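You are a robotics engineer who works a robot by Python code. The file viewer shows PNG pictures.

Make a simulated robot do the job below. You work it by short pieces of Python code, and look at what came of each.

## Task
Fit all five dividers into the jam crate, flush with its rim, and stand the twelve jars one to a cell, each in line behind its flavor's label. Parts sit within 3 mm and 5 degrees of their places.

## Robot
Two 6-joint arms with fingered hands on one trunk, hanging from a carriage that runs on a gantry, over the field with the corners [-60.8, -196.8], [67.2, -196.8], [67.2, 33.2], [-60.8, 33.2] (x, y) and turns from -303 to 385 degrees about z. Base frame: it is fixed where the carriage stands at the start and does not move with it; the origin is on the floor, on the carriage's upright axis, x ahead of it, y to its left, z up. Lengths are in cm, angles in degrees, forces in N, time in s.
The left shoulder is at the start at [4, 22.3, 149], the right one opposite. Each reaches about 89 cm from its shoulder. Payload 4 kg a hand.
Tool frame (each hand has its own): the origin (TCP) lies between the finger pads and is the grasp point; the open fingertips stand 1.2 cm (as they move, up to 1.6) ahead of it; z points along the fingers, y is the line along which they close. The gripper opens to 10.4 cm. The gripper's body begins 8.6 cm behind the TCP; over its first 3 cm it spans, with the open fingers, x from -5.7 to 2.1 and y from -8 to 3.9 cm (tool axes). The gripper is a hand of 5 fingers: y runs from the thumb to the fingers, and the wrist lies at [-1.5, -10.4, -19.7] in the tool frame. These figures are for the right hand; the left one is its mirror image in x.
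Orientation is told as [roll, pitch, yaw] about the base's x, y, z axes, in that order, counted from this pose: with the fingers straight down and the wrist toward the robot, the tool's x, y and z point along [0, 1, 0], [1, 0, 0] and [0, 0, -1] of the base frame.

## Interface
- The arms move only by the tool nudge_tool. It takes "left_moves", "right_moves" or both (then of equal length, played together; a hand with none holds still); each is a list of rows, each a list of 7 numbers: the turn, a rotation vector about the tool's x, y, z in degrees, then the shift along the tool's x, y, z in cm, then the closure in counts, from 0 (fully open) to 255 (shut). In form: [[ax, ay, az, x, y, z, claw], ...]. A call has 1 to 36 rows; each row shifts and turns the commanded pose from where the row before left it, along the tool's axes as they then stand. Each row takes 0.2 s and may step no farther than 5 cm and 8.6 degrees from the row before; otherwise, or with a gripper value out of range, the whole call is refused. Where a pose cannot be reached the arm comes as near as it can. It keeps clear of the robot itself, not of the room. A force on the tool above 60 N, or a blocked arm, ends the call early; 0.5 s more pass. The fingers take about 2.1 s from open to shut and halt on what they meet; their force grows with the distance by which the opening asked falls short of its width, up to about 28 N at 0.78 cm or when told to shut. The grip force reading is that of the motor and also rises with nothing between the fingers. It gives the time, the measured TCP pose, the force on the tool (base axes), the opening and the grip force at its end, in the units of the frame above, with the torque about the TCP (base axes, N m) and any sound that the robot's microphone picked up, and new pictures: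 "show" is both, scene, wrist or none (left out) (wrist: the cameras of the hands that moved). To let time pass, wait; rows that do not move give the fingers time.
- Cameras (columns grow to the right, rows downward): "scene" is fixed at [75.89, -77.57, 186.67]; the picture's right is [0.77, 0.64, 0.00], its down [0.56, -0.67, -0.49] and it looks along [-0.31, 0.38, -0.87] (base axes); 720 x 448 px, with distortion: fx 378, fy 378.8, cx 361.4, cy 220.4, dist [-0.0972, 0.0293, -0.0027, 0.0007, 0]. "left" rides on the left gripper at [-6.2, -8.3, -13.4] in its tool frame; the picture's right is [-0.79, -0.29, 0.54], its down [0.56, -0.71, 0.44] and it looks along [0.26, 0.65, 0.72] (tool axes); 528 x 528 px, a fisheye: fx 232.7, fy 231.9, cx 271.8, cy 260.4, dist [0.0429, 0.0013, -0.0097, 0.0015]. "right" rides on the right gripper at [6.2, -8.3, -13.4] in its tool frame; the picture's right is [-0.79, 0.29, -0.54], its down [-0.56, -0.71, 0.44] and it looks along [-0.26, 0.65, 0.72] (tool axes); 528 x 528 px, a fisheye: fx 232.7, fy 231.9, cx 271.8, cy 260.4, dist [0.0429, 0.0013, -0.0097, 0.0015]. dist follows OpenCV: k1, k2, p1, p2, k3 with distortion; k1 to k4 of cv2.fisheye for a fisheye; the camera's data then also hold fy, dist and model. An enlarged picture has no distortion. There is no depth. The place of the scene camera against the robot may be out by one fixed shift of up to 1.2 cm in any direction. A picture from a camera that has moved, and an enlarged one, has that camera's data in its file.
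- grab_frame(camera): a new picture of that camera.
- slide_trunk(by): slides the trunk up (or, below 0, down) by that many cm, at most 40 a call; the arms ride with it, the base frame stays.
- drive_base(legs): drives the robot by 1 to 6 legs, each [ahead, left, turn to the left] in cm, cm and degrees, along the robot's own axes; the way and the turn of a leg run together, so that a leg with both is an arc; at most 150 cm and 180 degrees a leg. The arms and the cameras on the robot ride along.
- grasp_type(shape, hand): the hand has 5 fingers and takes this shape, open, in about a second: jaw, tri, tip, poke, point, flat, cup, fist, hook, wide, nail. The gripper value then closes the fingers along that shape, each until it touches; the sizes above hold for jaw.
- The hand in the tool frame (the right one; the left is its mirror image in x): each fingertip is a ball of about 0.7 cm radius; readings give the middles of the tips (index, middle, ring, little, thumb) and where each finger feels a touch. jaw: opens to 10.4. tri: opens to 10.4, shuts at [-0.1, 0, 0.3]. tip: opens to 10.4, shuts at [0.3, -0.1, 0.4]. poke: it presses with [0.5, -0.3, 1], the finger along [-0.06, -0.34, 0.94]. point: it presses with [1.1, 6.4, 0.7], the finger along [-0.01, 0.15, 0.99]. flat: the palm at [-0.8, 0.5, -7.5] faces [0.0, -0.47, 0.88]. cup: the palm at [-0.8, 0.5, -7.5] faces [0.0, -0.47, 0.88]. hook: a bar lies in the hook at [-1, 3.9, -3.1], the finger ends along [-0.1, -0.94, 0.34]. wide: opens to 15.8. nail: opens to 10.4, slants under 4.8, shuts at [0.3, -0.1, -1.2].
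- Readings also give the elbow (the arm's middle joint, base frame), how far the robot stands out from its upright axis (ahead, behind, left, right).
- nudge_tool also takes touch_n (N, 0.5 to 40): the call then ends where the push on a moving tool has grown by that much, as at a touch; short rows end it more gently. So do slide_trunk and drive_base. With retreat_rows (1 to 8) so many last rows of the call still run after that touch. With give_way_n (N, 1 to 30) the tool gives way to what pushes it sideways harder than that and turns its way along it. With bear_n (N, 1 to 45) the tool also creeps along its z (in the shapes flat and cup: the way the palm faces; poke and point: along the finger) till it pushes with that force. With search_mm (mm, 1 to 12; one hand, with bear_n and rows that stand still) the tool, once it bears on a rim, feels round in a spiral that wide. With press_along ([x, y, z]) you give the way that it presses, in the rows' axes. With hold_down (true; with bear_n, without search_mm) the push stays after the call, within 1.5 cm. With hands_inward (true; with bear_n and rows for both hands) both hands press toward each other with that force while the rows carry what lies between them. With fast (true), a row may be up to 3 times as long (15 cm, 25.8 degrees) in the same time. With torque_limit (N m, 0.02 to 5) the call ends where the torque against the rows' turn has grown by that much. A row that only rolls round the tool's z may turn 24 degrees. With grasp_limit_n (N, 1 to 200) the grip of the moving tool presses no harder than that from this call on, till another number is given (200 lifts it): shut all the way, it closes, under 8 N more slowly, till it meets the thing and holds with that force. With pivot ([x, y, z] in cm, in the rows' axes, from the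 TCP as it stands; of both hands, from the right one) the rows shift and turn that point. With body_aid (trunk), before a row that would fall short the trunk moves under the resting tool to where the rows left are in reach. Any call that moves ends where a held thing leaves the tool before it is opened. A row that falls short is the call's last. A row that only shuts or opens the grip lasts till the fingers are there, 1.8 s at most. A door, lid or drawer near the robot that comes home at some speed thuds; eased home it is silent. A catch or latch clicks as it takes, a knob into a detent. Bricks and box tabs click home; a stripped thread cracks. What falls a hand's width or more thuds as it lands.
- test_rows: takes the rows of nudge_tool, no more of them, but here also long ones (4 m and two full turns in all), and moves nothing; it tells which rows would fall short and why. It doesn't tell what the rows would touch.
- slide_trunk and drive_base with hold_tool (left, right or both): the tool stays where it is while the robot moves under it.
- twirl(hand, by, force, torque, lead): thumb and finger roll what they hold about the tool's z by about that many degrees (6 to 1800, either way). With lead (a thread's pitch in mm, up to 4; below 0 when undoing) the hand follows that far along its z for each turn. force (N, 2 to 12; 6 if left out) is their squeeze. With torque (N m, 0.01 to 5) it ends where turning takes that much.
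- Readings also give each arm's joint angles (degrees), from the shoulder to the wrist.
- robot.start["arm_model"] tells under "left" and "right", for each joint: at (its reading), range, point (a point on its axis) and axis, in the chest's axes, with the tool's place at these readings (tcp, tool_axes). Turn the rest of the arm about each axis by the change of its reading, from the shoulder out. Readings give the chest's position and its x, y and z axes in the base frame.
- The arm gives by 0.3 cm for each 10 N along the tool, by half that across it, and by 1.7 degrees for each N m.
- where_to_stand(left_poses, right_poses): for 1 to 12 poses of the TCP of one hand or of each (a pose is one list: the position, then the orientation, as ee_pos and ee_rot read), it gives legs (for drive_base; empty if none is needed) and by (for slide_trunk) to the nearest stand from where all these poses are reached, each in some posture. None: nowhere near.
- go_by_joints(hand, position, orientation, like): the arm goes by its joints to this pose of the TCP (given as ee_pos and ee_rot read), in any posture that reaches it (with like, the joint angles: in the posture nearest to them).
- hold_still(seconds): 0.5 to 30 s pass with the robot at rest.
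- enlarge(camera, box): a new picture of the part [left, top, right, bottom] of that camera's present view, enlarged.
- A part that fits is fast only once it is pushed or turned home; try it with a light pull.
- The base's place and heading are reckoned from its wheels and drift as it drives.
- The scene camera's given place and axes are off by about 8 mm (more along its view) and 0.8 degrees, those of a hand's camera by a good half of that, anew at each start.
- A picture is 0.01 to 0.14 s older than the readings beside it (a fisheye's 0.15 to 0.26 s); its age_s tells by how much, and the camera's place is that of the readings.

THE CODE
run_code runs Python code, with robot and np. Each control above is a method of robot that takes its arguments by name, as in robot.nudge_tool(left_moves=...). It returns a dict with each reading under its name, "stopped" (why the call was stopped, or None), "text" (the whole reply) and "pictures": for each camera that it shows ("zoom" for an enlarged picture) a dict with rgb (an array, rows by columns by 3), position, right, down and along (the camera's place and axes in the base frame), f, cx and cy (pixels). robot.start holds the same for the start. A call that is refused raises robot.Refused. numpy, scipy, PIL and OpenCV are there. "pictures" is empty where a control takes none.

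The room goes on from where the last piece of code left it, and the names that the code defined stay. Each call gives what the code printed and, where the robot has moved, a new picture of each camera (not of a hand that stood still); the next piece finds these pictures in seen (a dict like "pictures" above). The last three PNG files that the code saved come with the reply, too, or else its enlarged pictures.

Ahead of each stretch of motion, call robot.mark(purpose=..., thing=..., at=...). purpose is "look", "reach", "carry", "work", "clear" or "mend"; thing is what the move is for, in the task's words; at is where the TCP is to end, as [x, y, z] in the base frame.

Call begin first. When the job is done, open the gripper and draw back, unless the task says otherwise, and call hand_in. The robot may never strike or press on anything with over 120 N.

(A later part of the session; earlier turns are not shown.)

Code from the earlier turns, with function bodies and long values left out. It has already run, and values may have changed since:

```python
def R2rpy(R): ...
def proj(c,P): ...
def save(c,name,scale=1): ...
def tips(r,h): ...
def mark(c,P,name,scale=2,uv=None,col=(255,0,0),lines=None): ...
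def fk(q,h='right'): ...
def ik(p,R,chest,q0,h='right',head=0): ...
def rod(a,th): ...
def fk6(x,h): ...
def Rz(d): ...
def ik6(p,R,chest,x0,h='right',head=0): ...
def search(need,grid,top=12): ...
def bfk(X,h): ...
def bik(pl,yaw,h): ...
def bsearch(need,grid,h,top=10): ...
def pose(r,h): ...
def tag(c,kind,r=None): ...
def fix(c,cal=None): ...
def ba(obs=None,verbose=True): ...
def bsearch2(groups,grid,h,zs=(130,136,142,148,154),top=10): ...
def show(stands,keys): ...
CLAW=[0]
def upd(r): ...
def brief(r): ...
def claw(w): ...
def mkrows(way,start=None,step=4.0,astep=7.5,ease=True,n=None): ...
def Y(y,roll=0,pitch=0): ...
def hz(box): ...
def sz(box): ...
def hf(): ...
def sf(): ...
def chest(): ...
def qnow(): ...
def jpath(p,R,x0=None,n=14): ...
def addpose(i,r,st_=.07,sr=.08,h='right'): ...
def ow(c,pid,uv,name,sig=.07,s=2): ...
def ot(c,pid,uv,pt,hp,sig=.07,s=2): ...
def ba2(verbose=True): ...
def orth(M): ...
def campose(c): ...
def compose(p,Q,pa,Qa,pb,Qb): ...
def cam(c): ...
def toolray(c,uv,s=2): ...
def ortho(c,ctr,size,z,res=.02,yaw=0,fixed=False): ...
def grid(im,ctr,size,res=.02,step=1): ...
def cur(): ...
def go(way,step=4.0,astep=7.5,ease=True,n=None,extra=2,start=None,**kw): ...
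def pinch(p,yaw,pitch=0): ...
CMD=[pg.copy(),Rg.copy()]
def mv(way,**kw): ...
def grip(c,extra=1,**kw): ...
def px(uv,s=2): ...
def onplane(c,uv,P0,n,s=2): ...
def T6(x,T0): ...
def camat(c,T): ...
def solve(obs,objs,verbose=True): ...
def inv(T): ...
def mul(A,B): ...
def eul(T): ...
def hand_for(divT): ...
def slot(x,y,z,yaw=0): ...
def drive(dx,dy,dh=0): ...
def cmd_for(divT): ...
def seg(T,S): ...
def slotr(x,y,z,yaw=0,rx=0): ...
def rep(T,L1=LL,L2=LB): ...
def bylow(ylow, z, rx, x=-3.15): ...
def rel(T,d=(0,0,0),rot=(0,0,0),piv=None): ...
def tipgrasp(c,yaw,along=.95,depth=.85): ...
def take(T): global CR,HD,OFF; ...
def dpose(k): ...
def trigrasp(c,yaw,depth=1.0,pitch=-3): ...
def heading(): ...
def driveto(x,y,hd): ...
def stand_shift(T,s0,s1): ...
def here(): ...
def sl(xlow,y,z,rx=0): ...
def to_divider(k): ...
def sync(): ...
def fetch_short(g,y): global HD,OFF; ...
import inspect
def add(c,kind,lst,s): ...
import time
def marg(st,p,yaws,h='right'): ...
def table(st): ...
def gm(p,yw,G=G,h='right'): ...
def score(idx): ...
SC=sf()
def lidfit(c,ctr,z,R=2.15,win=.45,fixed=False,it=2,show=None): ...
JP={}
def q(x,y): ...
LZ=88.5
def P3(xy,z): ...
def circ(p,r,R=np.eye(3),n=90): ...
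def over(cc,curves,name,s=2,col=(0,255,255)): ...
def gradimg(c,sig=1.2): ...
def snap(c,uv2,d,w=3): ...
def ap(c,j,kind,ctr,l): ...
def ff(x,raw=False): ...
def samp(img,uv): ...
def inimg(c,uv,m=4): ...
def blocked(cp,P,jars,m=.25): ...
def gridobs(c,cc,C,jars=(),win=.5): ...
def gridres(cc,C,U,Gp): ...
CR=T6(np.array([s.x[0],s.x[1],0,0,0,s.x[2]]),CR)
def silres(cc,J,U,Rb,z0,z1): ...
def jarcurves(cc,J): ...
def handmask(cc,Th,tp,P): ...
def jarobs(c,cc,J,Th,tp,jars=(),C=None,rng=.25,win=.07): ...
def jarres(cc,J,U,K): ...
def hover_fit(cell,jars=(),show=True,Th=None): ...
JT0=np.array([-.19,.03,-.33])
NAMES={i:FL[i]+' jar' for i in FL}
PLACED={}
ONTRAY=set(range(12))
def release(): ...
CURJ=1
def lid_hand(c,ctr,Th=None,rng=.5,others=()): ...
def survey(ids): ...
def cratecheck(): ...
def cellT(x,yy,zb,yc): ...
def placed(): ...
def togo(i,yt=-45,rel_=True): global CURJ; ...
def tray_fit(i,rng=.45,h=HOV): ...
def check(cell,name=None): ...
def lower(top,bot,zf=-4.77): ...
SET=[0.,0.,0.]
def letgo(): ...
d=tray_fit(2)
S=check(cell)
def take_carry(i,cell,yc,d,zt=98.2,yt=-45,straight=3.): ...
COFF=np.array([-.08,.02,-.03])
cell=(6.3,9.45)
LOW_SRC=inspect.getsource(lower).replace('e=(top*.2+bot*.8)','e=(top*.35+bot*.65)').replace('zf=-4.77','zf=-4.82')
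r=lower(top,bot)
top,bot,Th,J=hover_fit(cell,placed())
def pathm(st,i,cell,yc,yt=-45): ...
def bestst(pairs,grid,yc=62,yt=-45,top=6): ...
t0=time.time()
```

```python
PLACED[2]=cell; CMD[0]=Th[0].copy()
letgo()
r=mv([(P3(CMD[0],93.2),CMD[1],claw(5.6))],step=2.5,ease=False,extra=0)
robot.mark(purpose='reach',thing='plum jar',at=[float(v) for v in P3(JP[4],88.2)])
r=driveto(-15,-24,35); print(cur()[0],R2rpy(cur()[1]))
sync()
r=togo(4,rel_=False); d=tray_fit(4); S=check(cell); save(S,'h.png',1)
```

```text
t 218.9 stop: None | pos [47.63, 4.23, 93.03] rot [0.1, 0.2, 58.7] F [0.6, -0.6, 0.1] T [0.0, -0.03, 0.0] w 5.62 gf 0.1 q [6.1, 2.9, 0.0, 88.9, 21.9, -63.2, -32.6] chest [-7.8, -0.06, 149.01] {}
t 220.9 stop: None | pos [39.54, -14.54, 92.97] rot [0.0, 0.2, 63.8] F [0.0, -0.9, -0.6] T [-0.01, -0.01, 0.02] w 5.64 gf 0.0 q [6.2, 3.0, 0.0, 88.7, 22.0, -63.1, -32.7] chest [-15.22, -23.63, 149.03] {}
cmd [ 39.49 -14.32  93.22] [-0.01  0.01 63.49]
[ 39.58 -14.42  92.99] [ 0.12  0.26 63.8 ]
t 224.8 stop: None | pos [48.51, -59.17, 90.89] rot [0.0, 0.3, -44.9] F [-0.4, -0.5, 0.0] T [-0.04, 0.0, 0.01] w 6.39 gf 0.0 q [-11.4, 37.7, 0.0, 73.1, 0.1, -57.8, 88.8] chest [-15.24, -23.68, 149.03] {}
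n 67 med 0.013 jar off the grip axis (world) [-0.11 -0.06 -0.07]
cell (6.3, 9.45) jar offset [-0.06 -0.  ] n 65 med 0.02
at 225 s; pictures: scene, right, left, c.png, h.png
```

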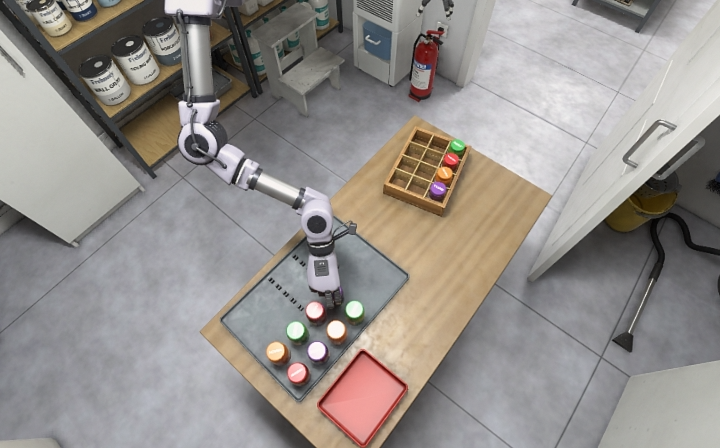

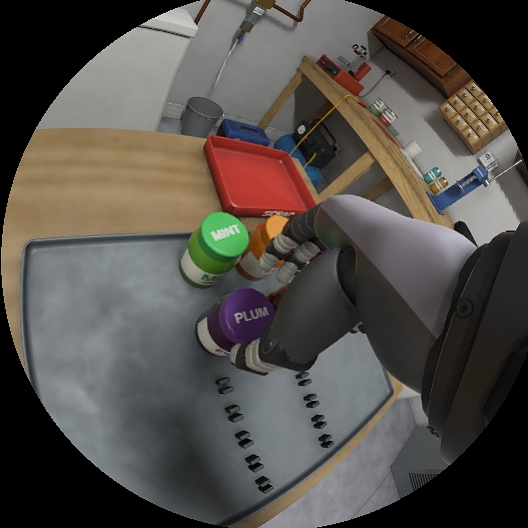

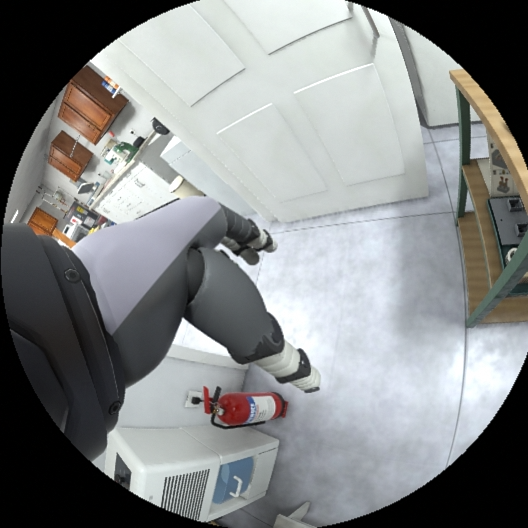

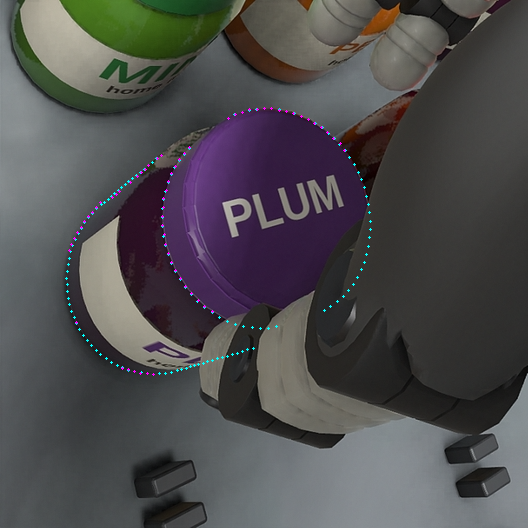

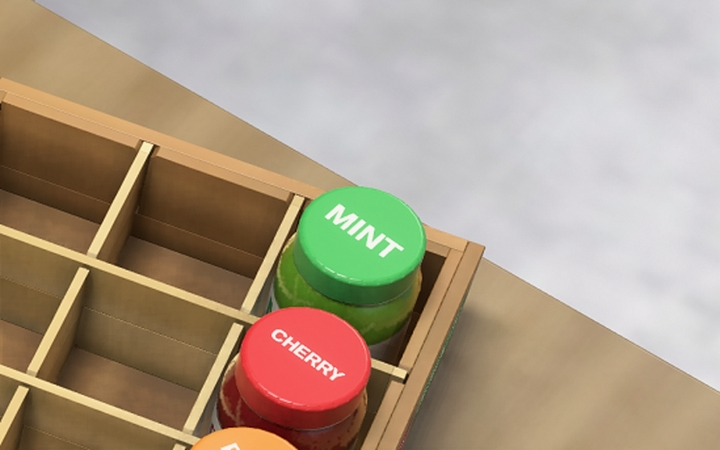

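```python
cell=(0,-9.45)
r=take_carry(4,cell,63.5,d,zt=95.8)
if r: top,bot,Th,J=hover_fit(cell,placed())
```

```text
t 227.4 stop: None | pos [48.23, -59.3, 88.32] rot [0.0, -0.2, -44.9] F [0.2, -0.4, 1.3] T [0.04, 0.02, -0.01] w 4.05 gf 16.5 q [-8.7, 34.6, 0.0, 66.2, -3.7, -53.2, 88.7] chest [-15.23, -23.68, 149.03] {'right_touch': [[0.67, 2.31, 0.47], [-0.95, 2.2, 0.35], None, None, [0.0, -2.31, 0.31]]}
t 232.1 stop: None | pos [45.74, -15.55, 94.19] rot [-0.1, 0.1, 63.3] F [0.1, 0.2, -2.3] T [-0.02, -0.01, 0.03] w 3.96 gf 15.7 q [14.3, 8.3, 0.0, 79.8, 27.6, -62.6, -34.0] chest [-15.24, -23.68, 149.03] {'right_touch': [[0.72, 2.27, 0.43], [-0.91, 2.29, 0.31], None, None, [0.08, -2.33, 0.23]]}
mean F [0.3, 0.28, -2.48]
n [78, 88, 82] med [0.009, 0.009, 0.015] hand [-0.04 -0.03  0.02  0.34  0.13  0.12] jar [ 0.17  0.04 -0.05  0.25 -0.04]
top [-0.07  0.02  8.29] bottom [-0.1   0.01  0.6 ] hand-CMD [ 0.14 -0.17 -0.3 ]
at 232 s; pictures: scene, right, a.png
```

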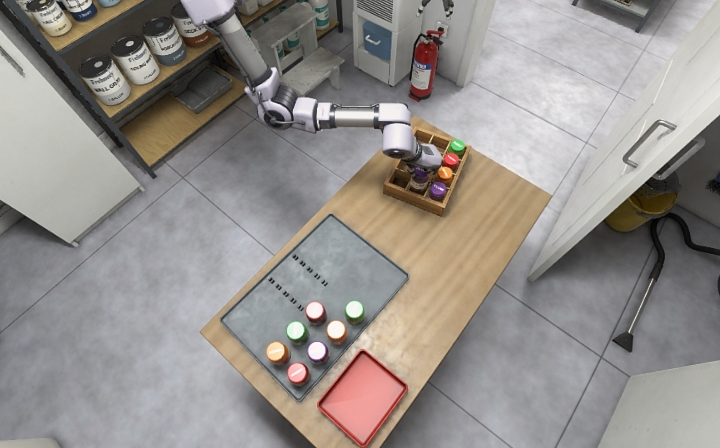

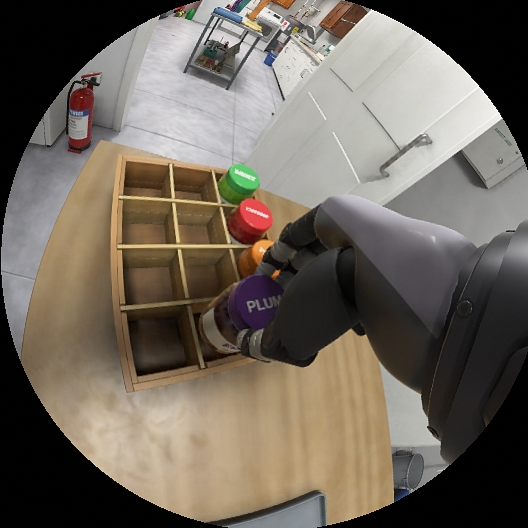

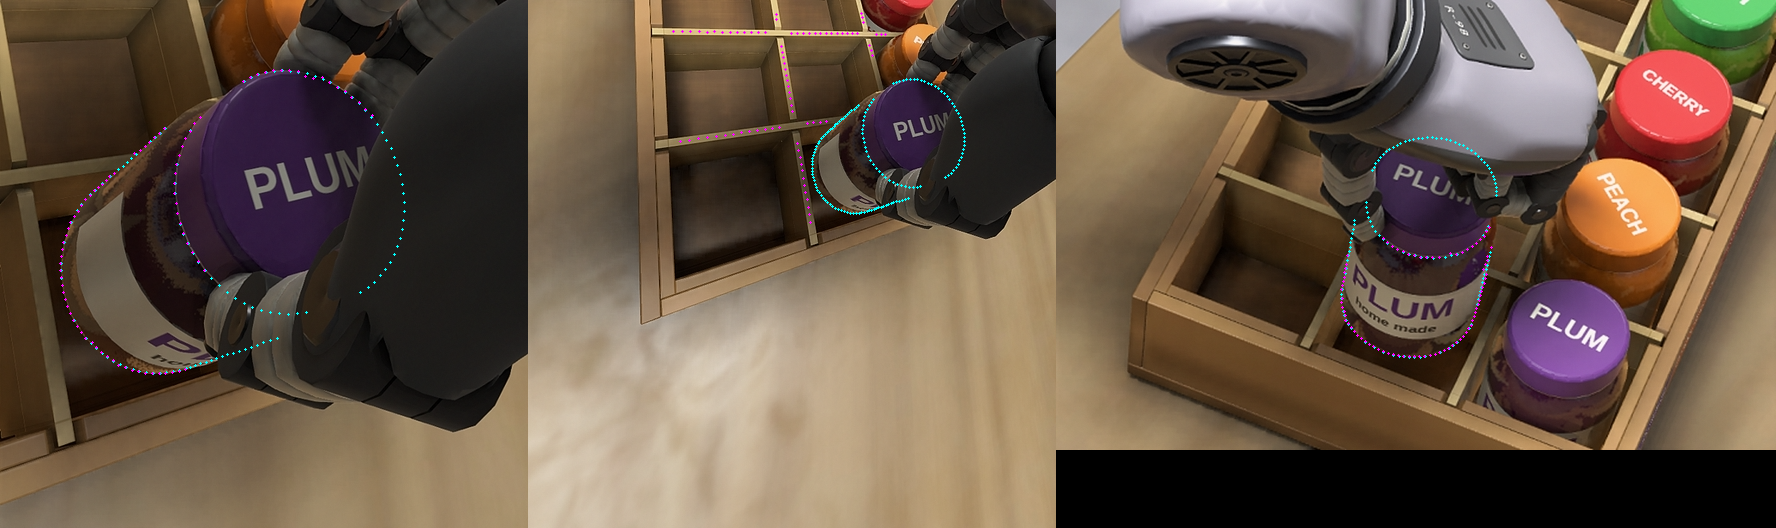

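```python
r=lower(top,bot)
top,bot,Th,J=hover_fit(cell,placed())
```

```text
t 235.4 stop: None | pos [45.83, -15.55, 88.89] rot [-0.1, 0.1, 63.3] F [-1.3, -0.5, -0.7] T [0.01, 0.0, 0.01] w 3.96 gf 16.4 q [16.3, 7.4, 0.0, 67.8, 29.7, -53.8, -39.7] chest [-15.37, -23.89, 149.09] {'right_touch': [[0.71, 2.32, 0.39], [-0.78, 2.28, 0.33], None, None, [0.04, -2.27, 0.28]]}
mean F [0.07, -0.42, -0.84] left to go 0.12
n [38, 37, 23] med [0.003, 0.005, 0.008] hand [-0.09 -0.03  0.05  0.07 -0.01 -0.07] jar [ 0.18  0.07 -0.03 -0.08  0.15]
top [-0.07  0.04  2.98] bottom [-0.08  0.05 -4.72] hand-CMD [ 0.04 -0.19 -0.18]
at 235 s; pictures: scene, right, a.png
```

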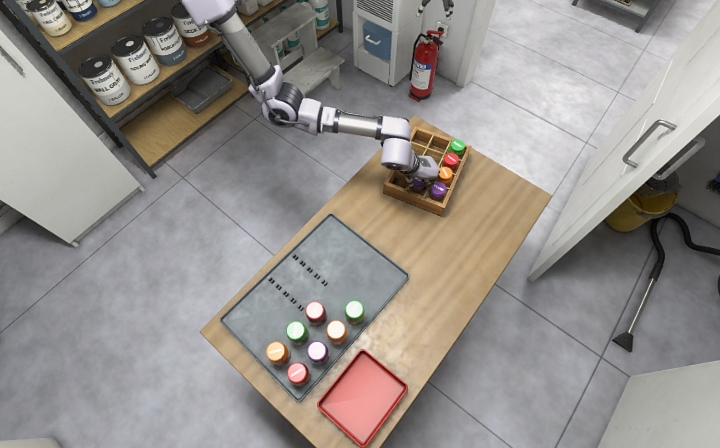

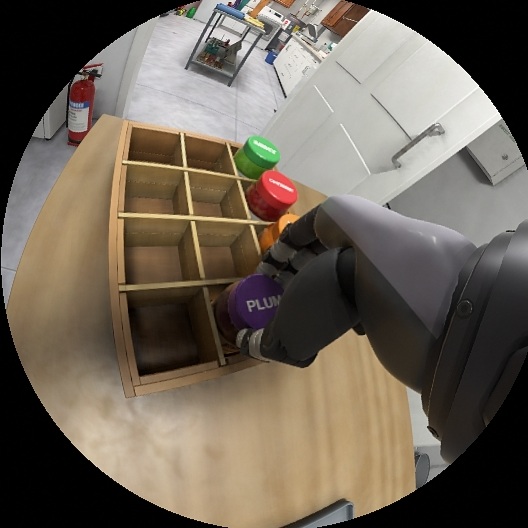

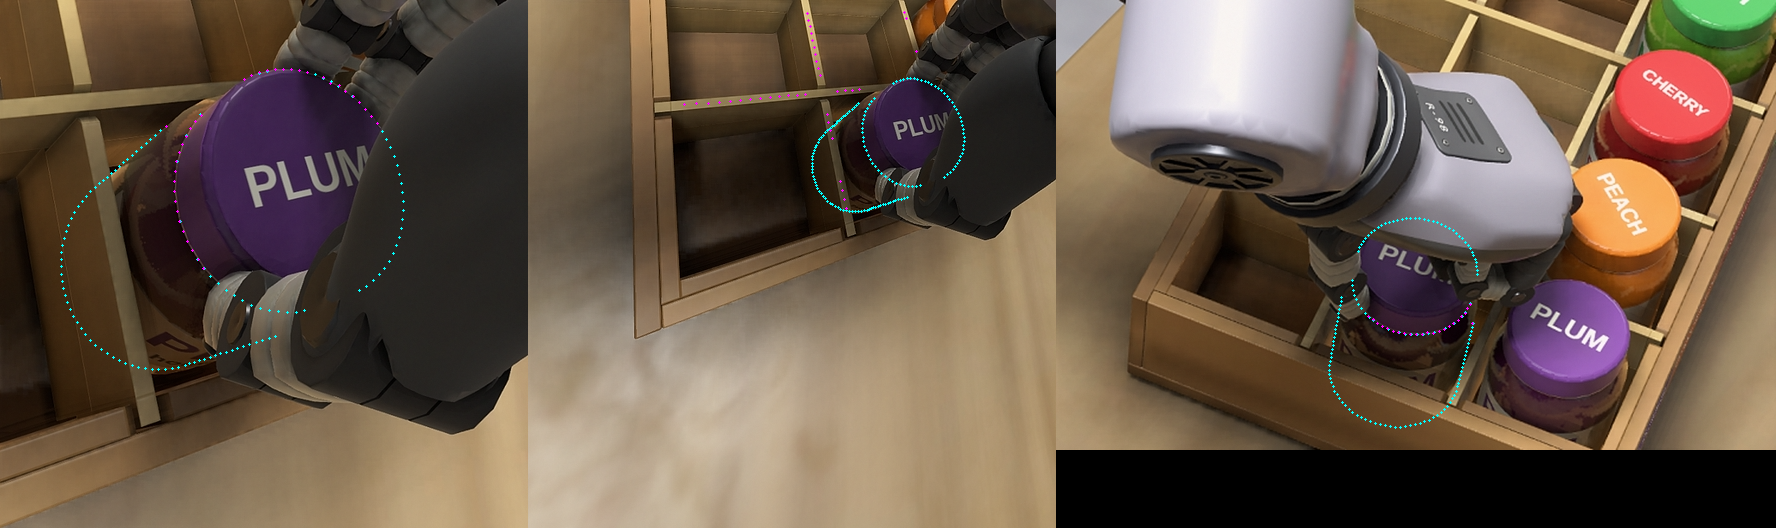

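```python
PLACED[4]=cell; CMD[0]=Th[0].copy()
r=togo(10)
if r: d=tray_fit(10); S=check(cell); check((6.3,-9.45)); check((6.3,-3.15)); save(S,'h.png',1)
```

```text
t 241.3 stop: None | pos [47.8, -80.65, 91.2] rot [-0.2, -0.6, -45.3] F [0.2, -0.4, -0.2] T [-0.01, -0.01, -0.02] w 6.24 gf 0.0 q [-12.8, 50.0, 0.0, 42.8, 23.4, -28.5, 72.3] chest [-15.36, -23.88, 149.09] {}
n 68 med 0.02 jar off the grip axis (world) [-0.16 -0.11 -0.36]
cell (0, -9.45) jar offset [-0.06 -0.01] n 71 med 0.015
cell (6.3, -9.45) jar offset [ 0.09 -0.15] n 69 med 0.01
cell (6.3, -3.15) jar offset [-0.06 -0.  ] n 63 med 0.02
at 241 s; pictures: scene, right, c.png, h.png
```

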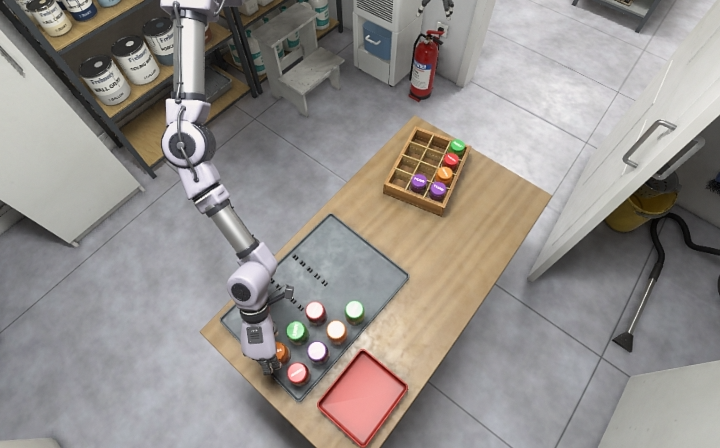

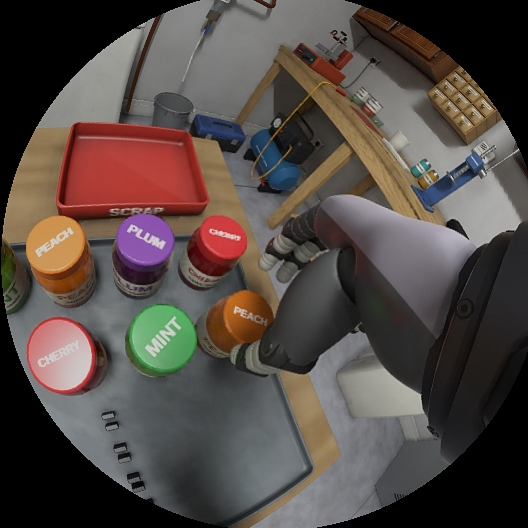

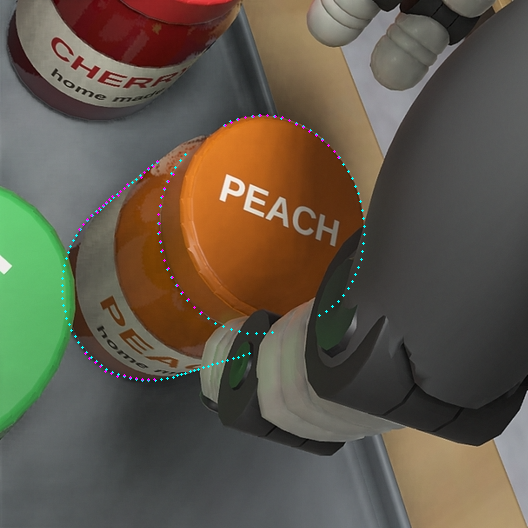

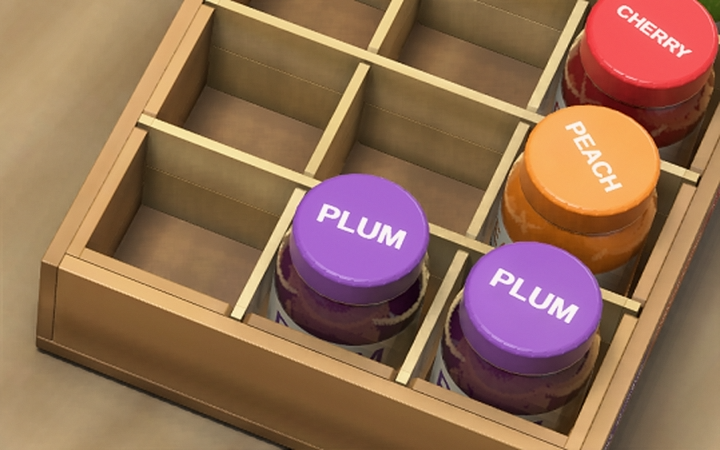

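```python
cell=(0,-3.15); COFF=np.array([-.1,.08,.1])
r=take_carry(10,cell,63.5,d,straight=8.8)
if r: top,bot,Th,J=hover_fit(cell,placed())
```

```text
t 243.7 stop: None | pos [47.31, -80.8, 88.05] rot [-0.1, 0.3, -45.1] F [-0.3, 0.7, 0.3] T [0.0, -0.04, 0.01] w 4.0 gf 16.2 q [2.0, 45.6, 0.0, 23.5, 26.6, -21.3, 56.4] chest [-15.36, -23.88, 149.09] {'right_touch': [[0.64, 2.35, 0.4], [-0.79, 2.33, 0.45], None, None, [-0.01, -2.24, 0.3]]}
t 250.5 stop: None | pos [43.97, -9.28, 94.92] rot [0.2, -0.2, 63.6] F [0.5, 0.2, -1.0] T [0.01, -0.03, 0.02] w 3.86 gf 15.6 q [17.6, 0.5, 0.0, 77.4, 19.8, -62.8, -32.5] chest [-15.37, -23.88, 149.09] {'right_touch': [[0.58, 2.32, 0.39], [-0.77, 2.38, 0.37], None, None, [0.03, -2.29, 0.31]]}
mean F [0.14, -0.13, -2.38]
n [106, 89, 81] med [0.018, 0.014, 0.022] hand [-0.02 -0.01  0.07 -0.08 -0.18 -0.03] jar [ 0.06  0.06 -0.17 -0.03  0.66]
top [-0.24  0.15  9.26] bottom [-0.3   0.24  1.57] hand-CMD [-0.14 -0.11  0.41]
at 250 s; pictures: scene, right, a.png
```

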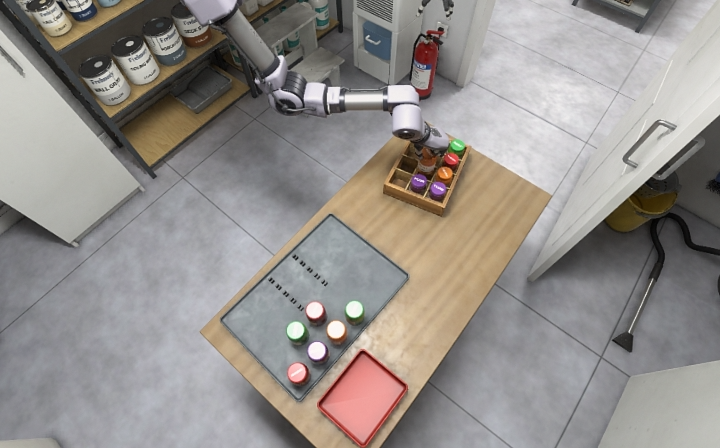

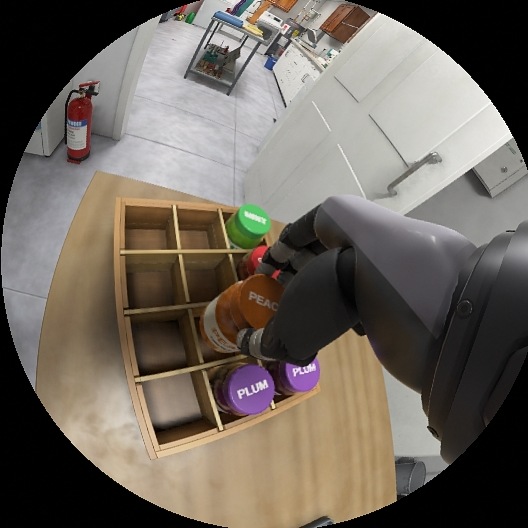

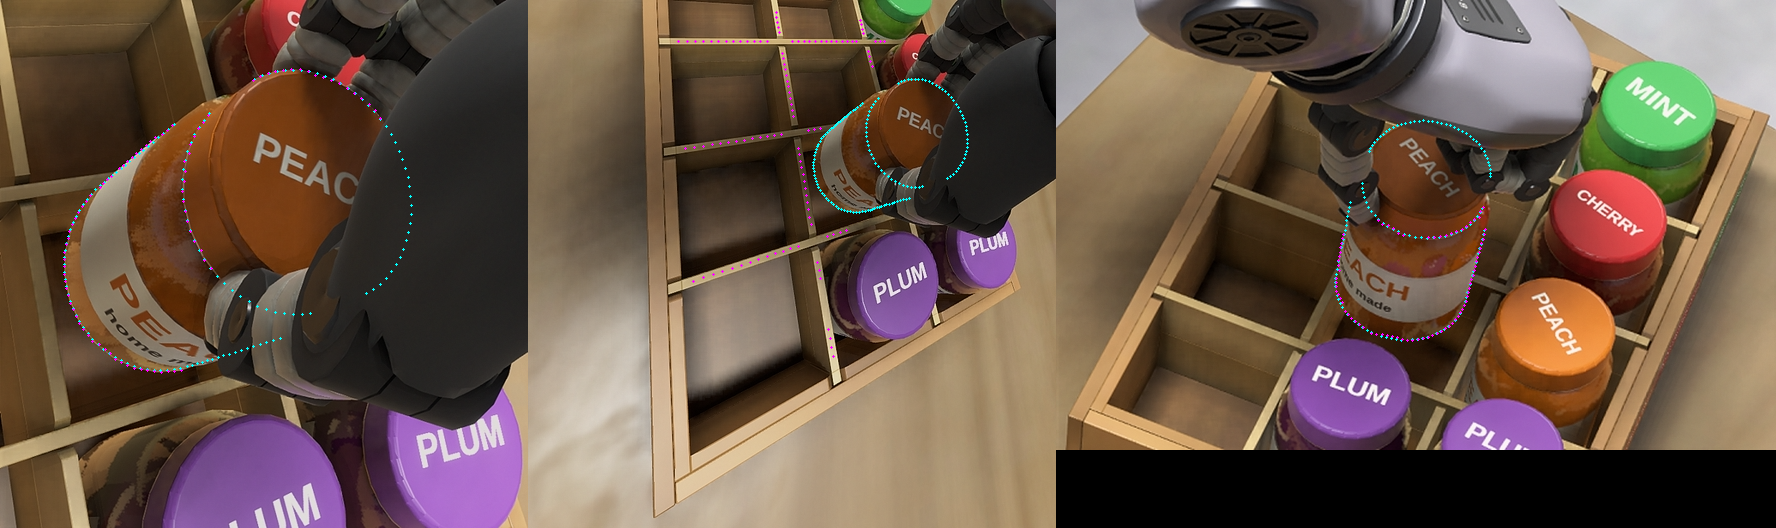

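```python
TC_SRC=inspect.getsource(take_carry).replace('Rm=cur()[1];','Rm=CMD[1]@Rot.from_rotvec(.4*Rot.from_matrix(CMD[1].T@cur()[1]).as_rotvec()).as_matrix();'); exec(TC_SRC)
r=lower(top,bot)
top,bot,Th,J=hover_fit(cell,placed())
```

```text
t 254.2 stop: None | pos [44.39, -9.33, 88.57] rot [0.2, -0.2, 63.6] F [-1.5, 0.1, 1.8] T [0.01, 0.06, 0.0] w 3.87 gf 15.8 q [20.5, 0.8, 0.0, 61.9, 23.2, -51.1, -38.2] chest [-15.36, -23.88, 149.1] {'right_touch': [[0.61, 2.27, 0.35], [-0.77, 2.29, 0.47], None, None, [-0.06, -2.28, 0.39]]}
mean F [-0.79, 0.28, 2.48] left to go 0.04
n [62, 35, 21] med [0.007, 0.009, 0.025] hand [-0.05 -0.02  0.18  0.06  0.09 -0.07] jar [ 0.06  0.1  -0.12 -0.77 -0.01]
top [ 0.14 -0.01  2.94] bottom [ 0.19  0.13 -4.75] hand-CMD [-0.08 -0.08  0.53]
at 254 s; pictures: scene, right, a.png
```

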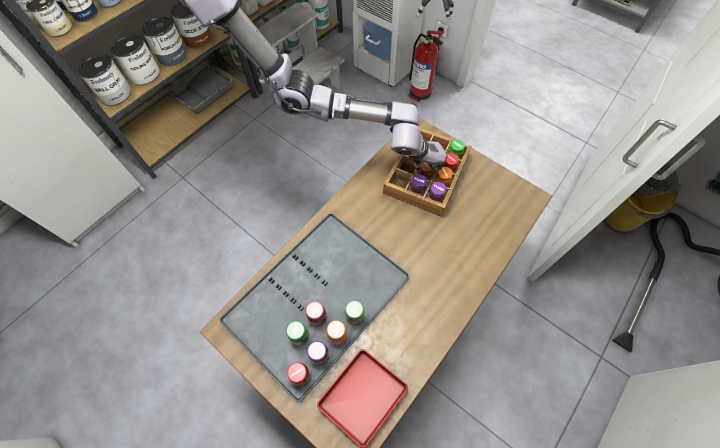

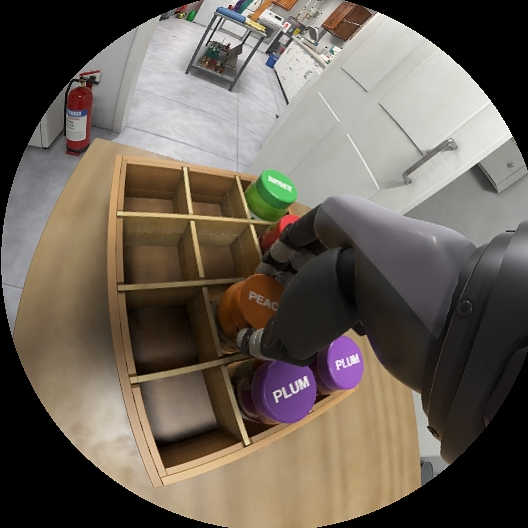

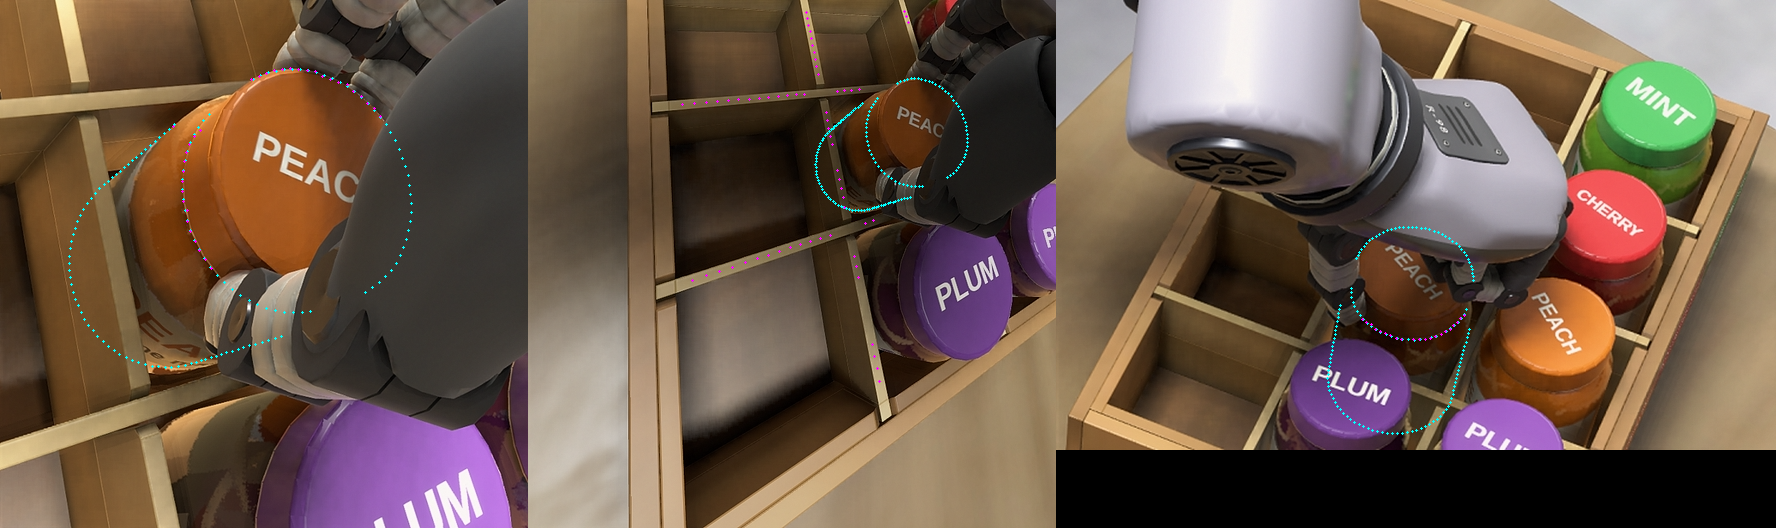

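```python
PLACED[10]=cell; CMD[0]=Th[0]-[0,0,.1]; TOFF=np.array([.06,-.1,-.05])
r=togo(6)
if r: d=tray_fit(6); S=check(cell); check((0,-9.45)); check((6.3,-3.15)); check((6.3,3.15)); save(S,'h.png',1)
```

```text
t 260.4 stop: None | pos [48.21, -66.51, 90.06] rot [0.3, 0.4, -44.9] F [-0.5, -1.0, 0.2] T [0.01, -0.01, 0.0] w 6.48 gf 0.0 q [-15.1, 43.4, 0.0, 65.5, 6.8, -47.4, 88.4] chest [-15.36, -23.88, 149.09] {}
n 71 med 0.016 jar off the grip axis (world) [-0.05  0.03  0.44]
cell (0, -3.15) jar offset [ 0.15 -0.05] n 69 med 0.016
cell (0, -9.45) jar offset [-0.06 -0.  ] n 72 med 0.013
cell (6.3, -3.15) jar offset [-0.06 -0.  ] n 60 med 0.021
cell (6.3, 3.15) jar offset [-0.04 -0.11] n 69 med 0.012
at 260 s; pictures: scene, right, c.png, h.png
```

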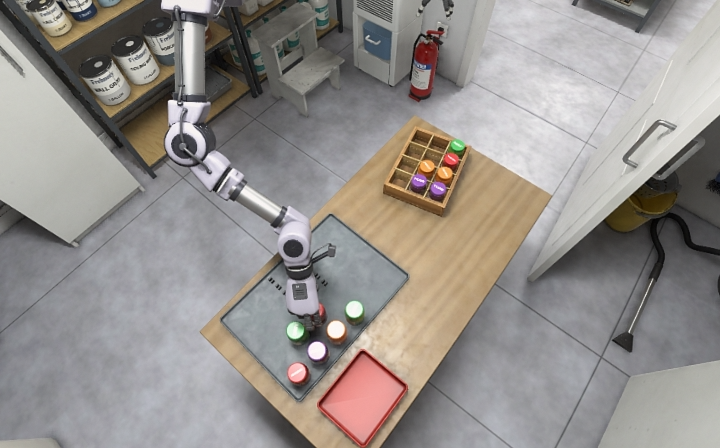

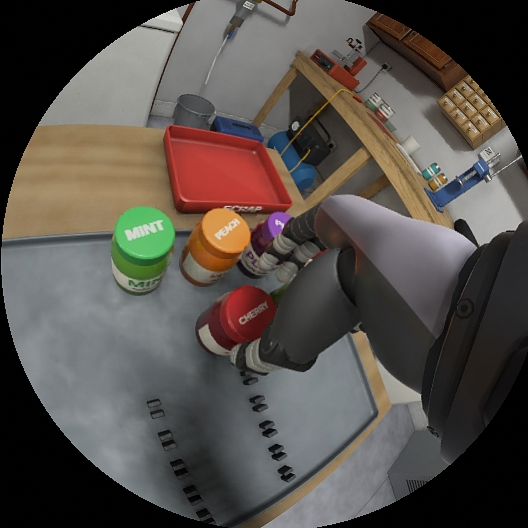

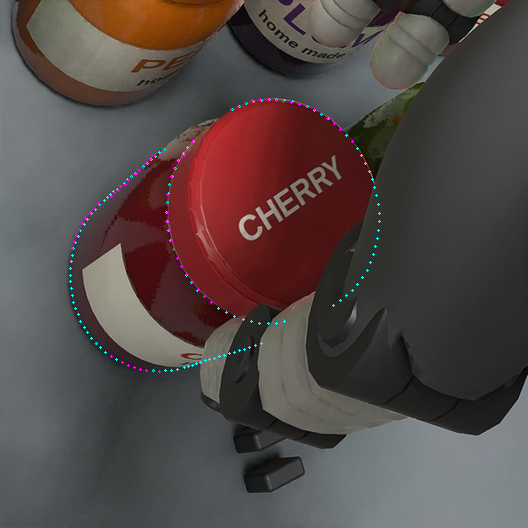

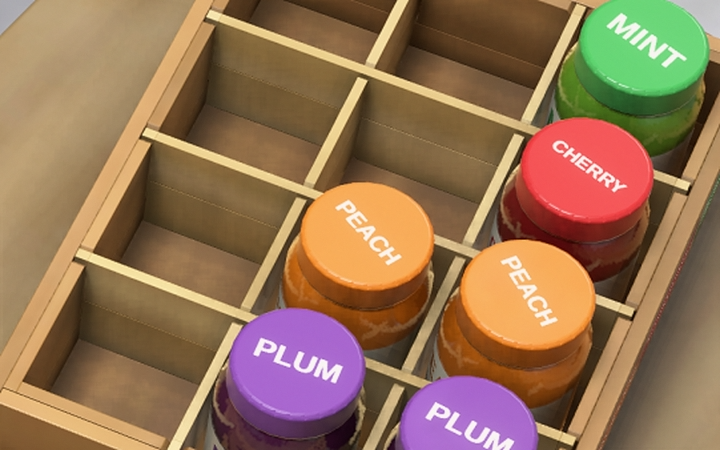

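```python
TC_SRC=TC_SRC.replace('.4*Rot','.7*Rot'); exec(TC_SRC)
cell=(0,3.15); COFF=np.array([-.03,.05,.03])
r=take_carry(6,cell,63.5,d)
if r: top,bot,Th,J=hover_fit(cell,placed())
```

```text
t 262.8 stop: None | pos [48.25, -66.57, 88.18] rot [-0.2, -0.1, -44.9] F [-0.6, 0.0, 0.5] T [-0.02, -0.05, 0.01] w 4.12 gf 15.7 q [-11.2, 40.3, 0.0, 59.4, 3.3, -44.6, 86.9] chest [-15.37, -23.87, 149.09] {'right_touch': [[0.63, 2.15, 0.45], [-0.79, 2.32, 0.44], None, None, [0.08, -2.47, 0.25]]}
t 268.4 stop: None | pos [42.91, -3.18, 94.37] rot [0.2, -0.3, 63.5] F [0.3, 0.0, -2.5] T [-0.02, 0.01, 0.03] w 3.77 gf 16.6 q [22.4, -6.4, 0.0, 68.5, 12.6, -58.2, -31.2] chest [-15.37, -23.89, 149.09] {'right_touch': [[0.59, 2.07, 0.41], [-0.87, 2.27, 0.38], None, None, [0.1, -2.36, 0.34]]}
mean F [-0.38, -0.12, -2.54]
n [95, 77, 68] med [0.011, 0.017, 0.041] hand [ 0.03  0.06 -0.02  0.06  0.12 -0.12] jar [ 0.06 -0.13 -0.09  0.31  0.5 ]
top [ 0.05 -0.08  8.53] bottom [-0.06 -0.01  0.83] hand-CMD [ 0.21 -0.07 -0.17]
at 268 s; pictures: scene, right, a.png
```

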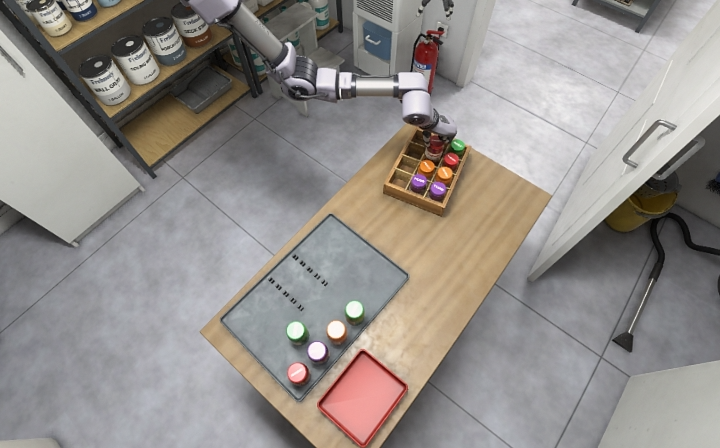

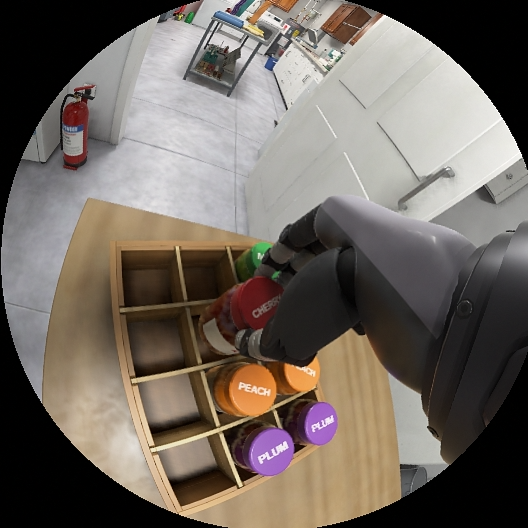

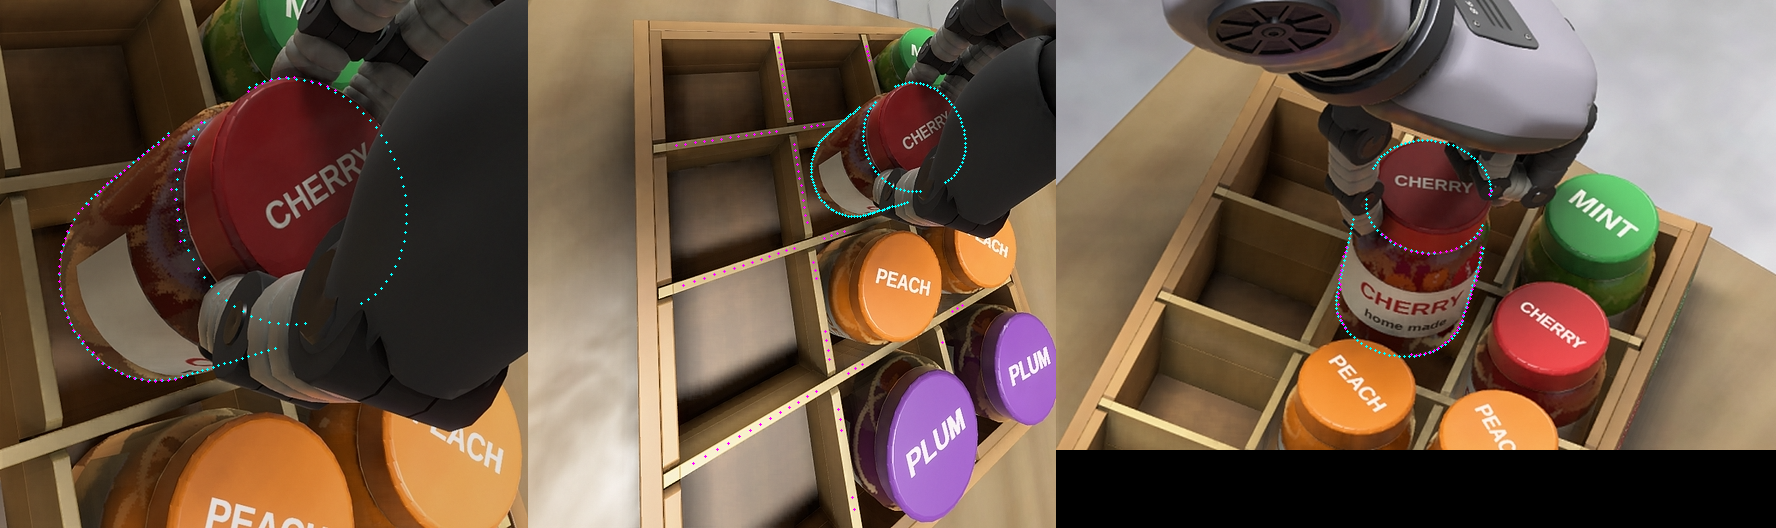

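```python
Ka=hz([190,255,320,385]); u,v=proj(cam(SC),slot(*cell,4,0)[0][None])[0]; S=sz([int(u-40),int(v-29),int(u+40),int(v+21)])
over(camat(Ka,Th),[p for k,p,n in jarcurves(camat(Ka,Th),J)],'c.png',2); over(cam(S),[p for k,p,n in jarcurves(cam(S),J)],'h.png',2)
```

```text
at 268 s; pictures: c.png, h.png
```

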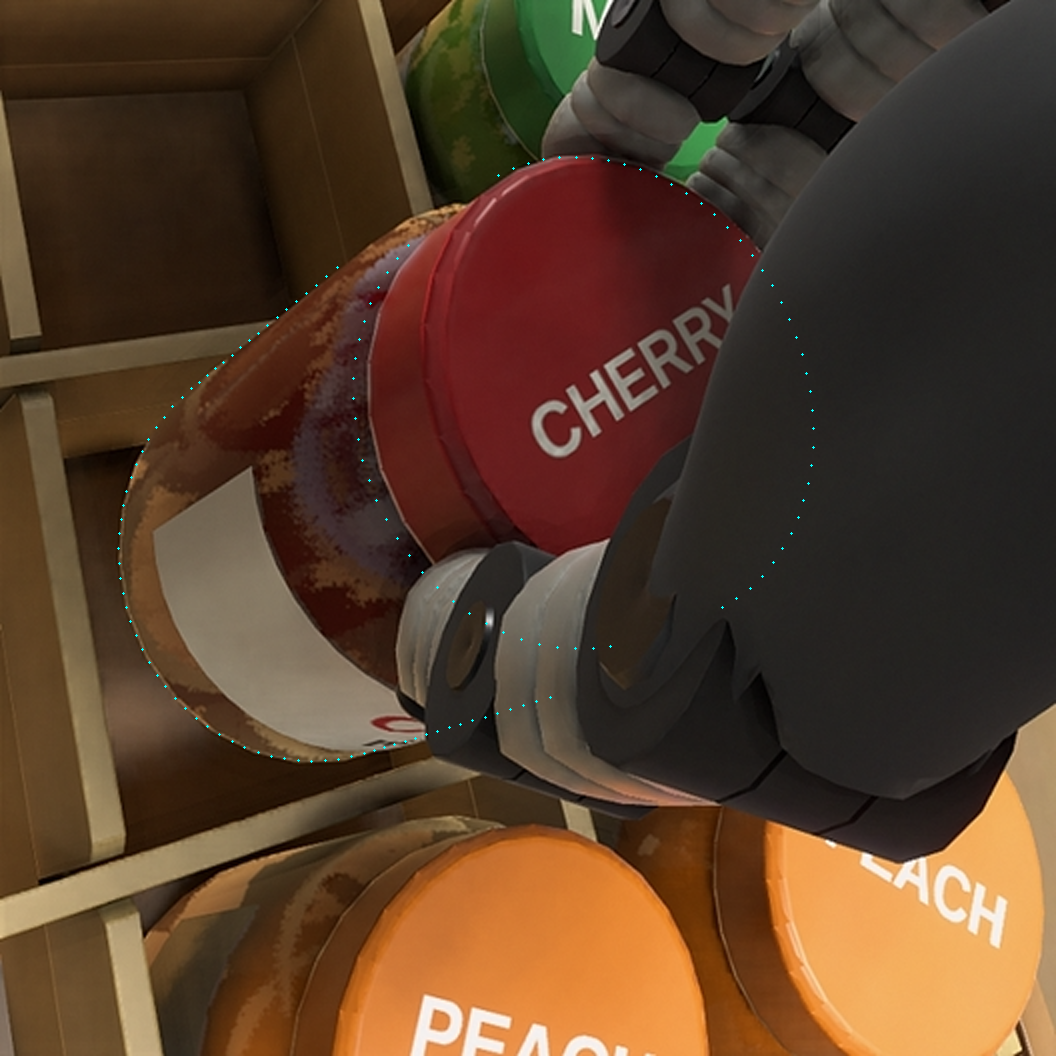

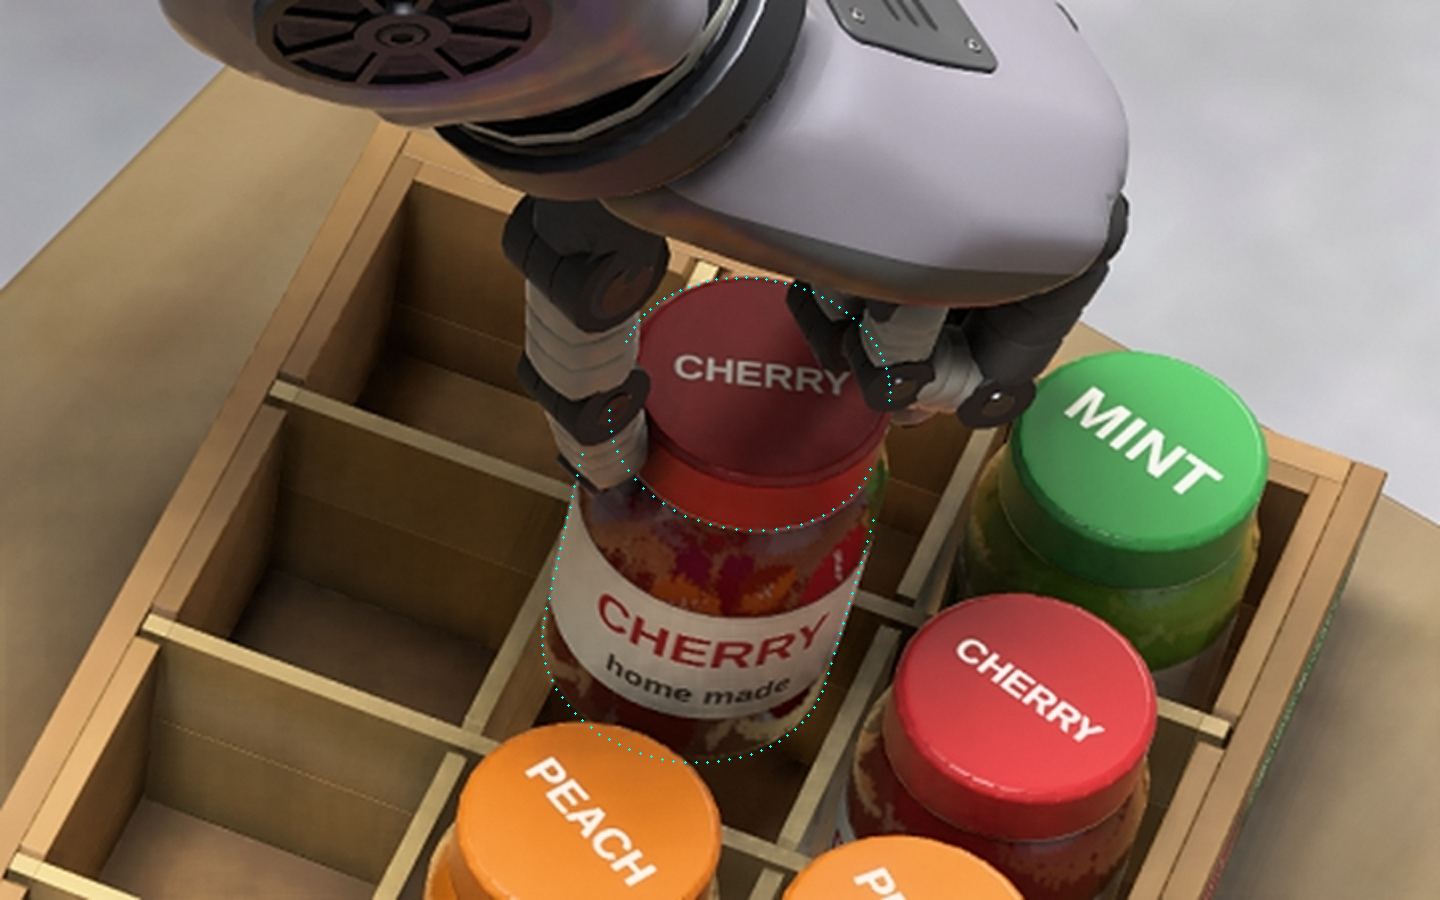

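```python
top=top+[.1,-.02,.05]; bot=bot+[-.02,0,.05]
r=lower(top,bot)
top,bot,Th,J=hover_fit(cell,placed())
```

```text
t 271.9 stop: None | pos [42.96, -3.13, 88.83] rot [-0.1, 0.0, 63.4] F [-1.6, -1.4, 3.1] T [-0.04, -0.01, 0.02] w 3.81 gf 15.7 q [25.1, -5.7, 0.0, 54.1, 15.0, -46.9, -34.7] chest [-15.37, -23.88, 149.09] {'right_touch': [[0.61, 2.09, 0.37], [-0.82, 2.21, 0.4], None, None, [-0.05, -2.48, 0.35]]}
mean F [-1.28, -0.22, 1.73] left to go 0.16
n [80, 35, 21] med [0.008, 0.009, 0.013] hand [-0.05 -0.02  0.01  0.09 -0.16 -0.12] jar [-0.07 -0.05 -0.09  0.12  1.06]
top [ 0.13 -0.09  2.94] bottom [ 0.03 -0.01 -4.76] hand-CMD [ 0.14 -0.11 -0.07]
at 272 s; pictures: scene, right, a.png
```

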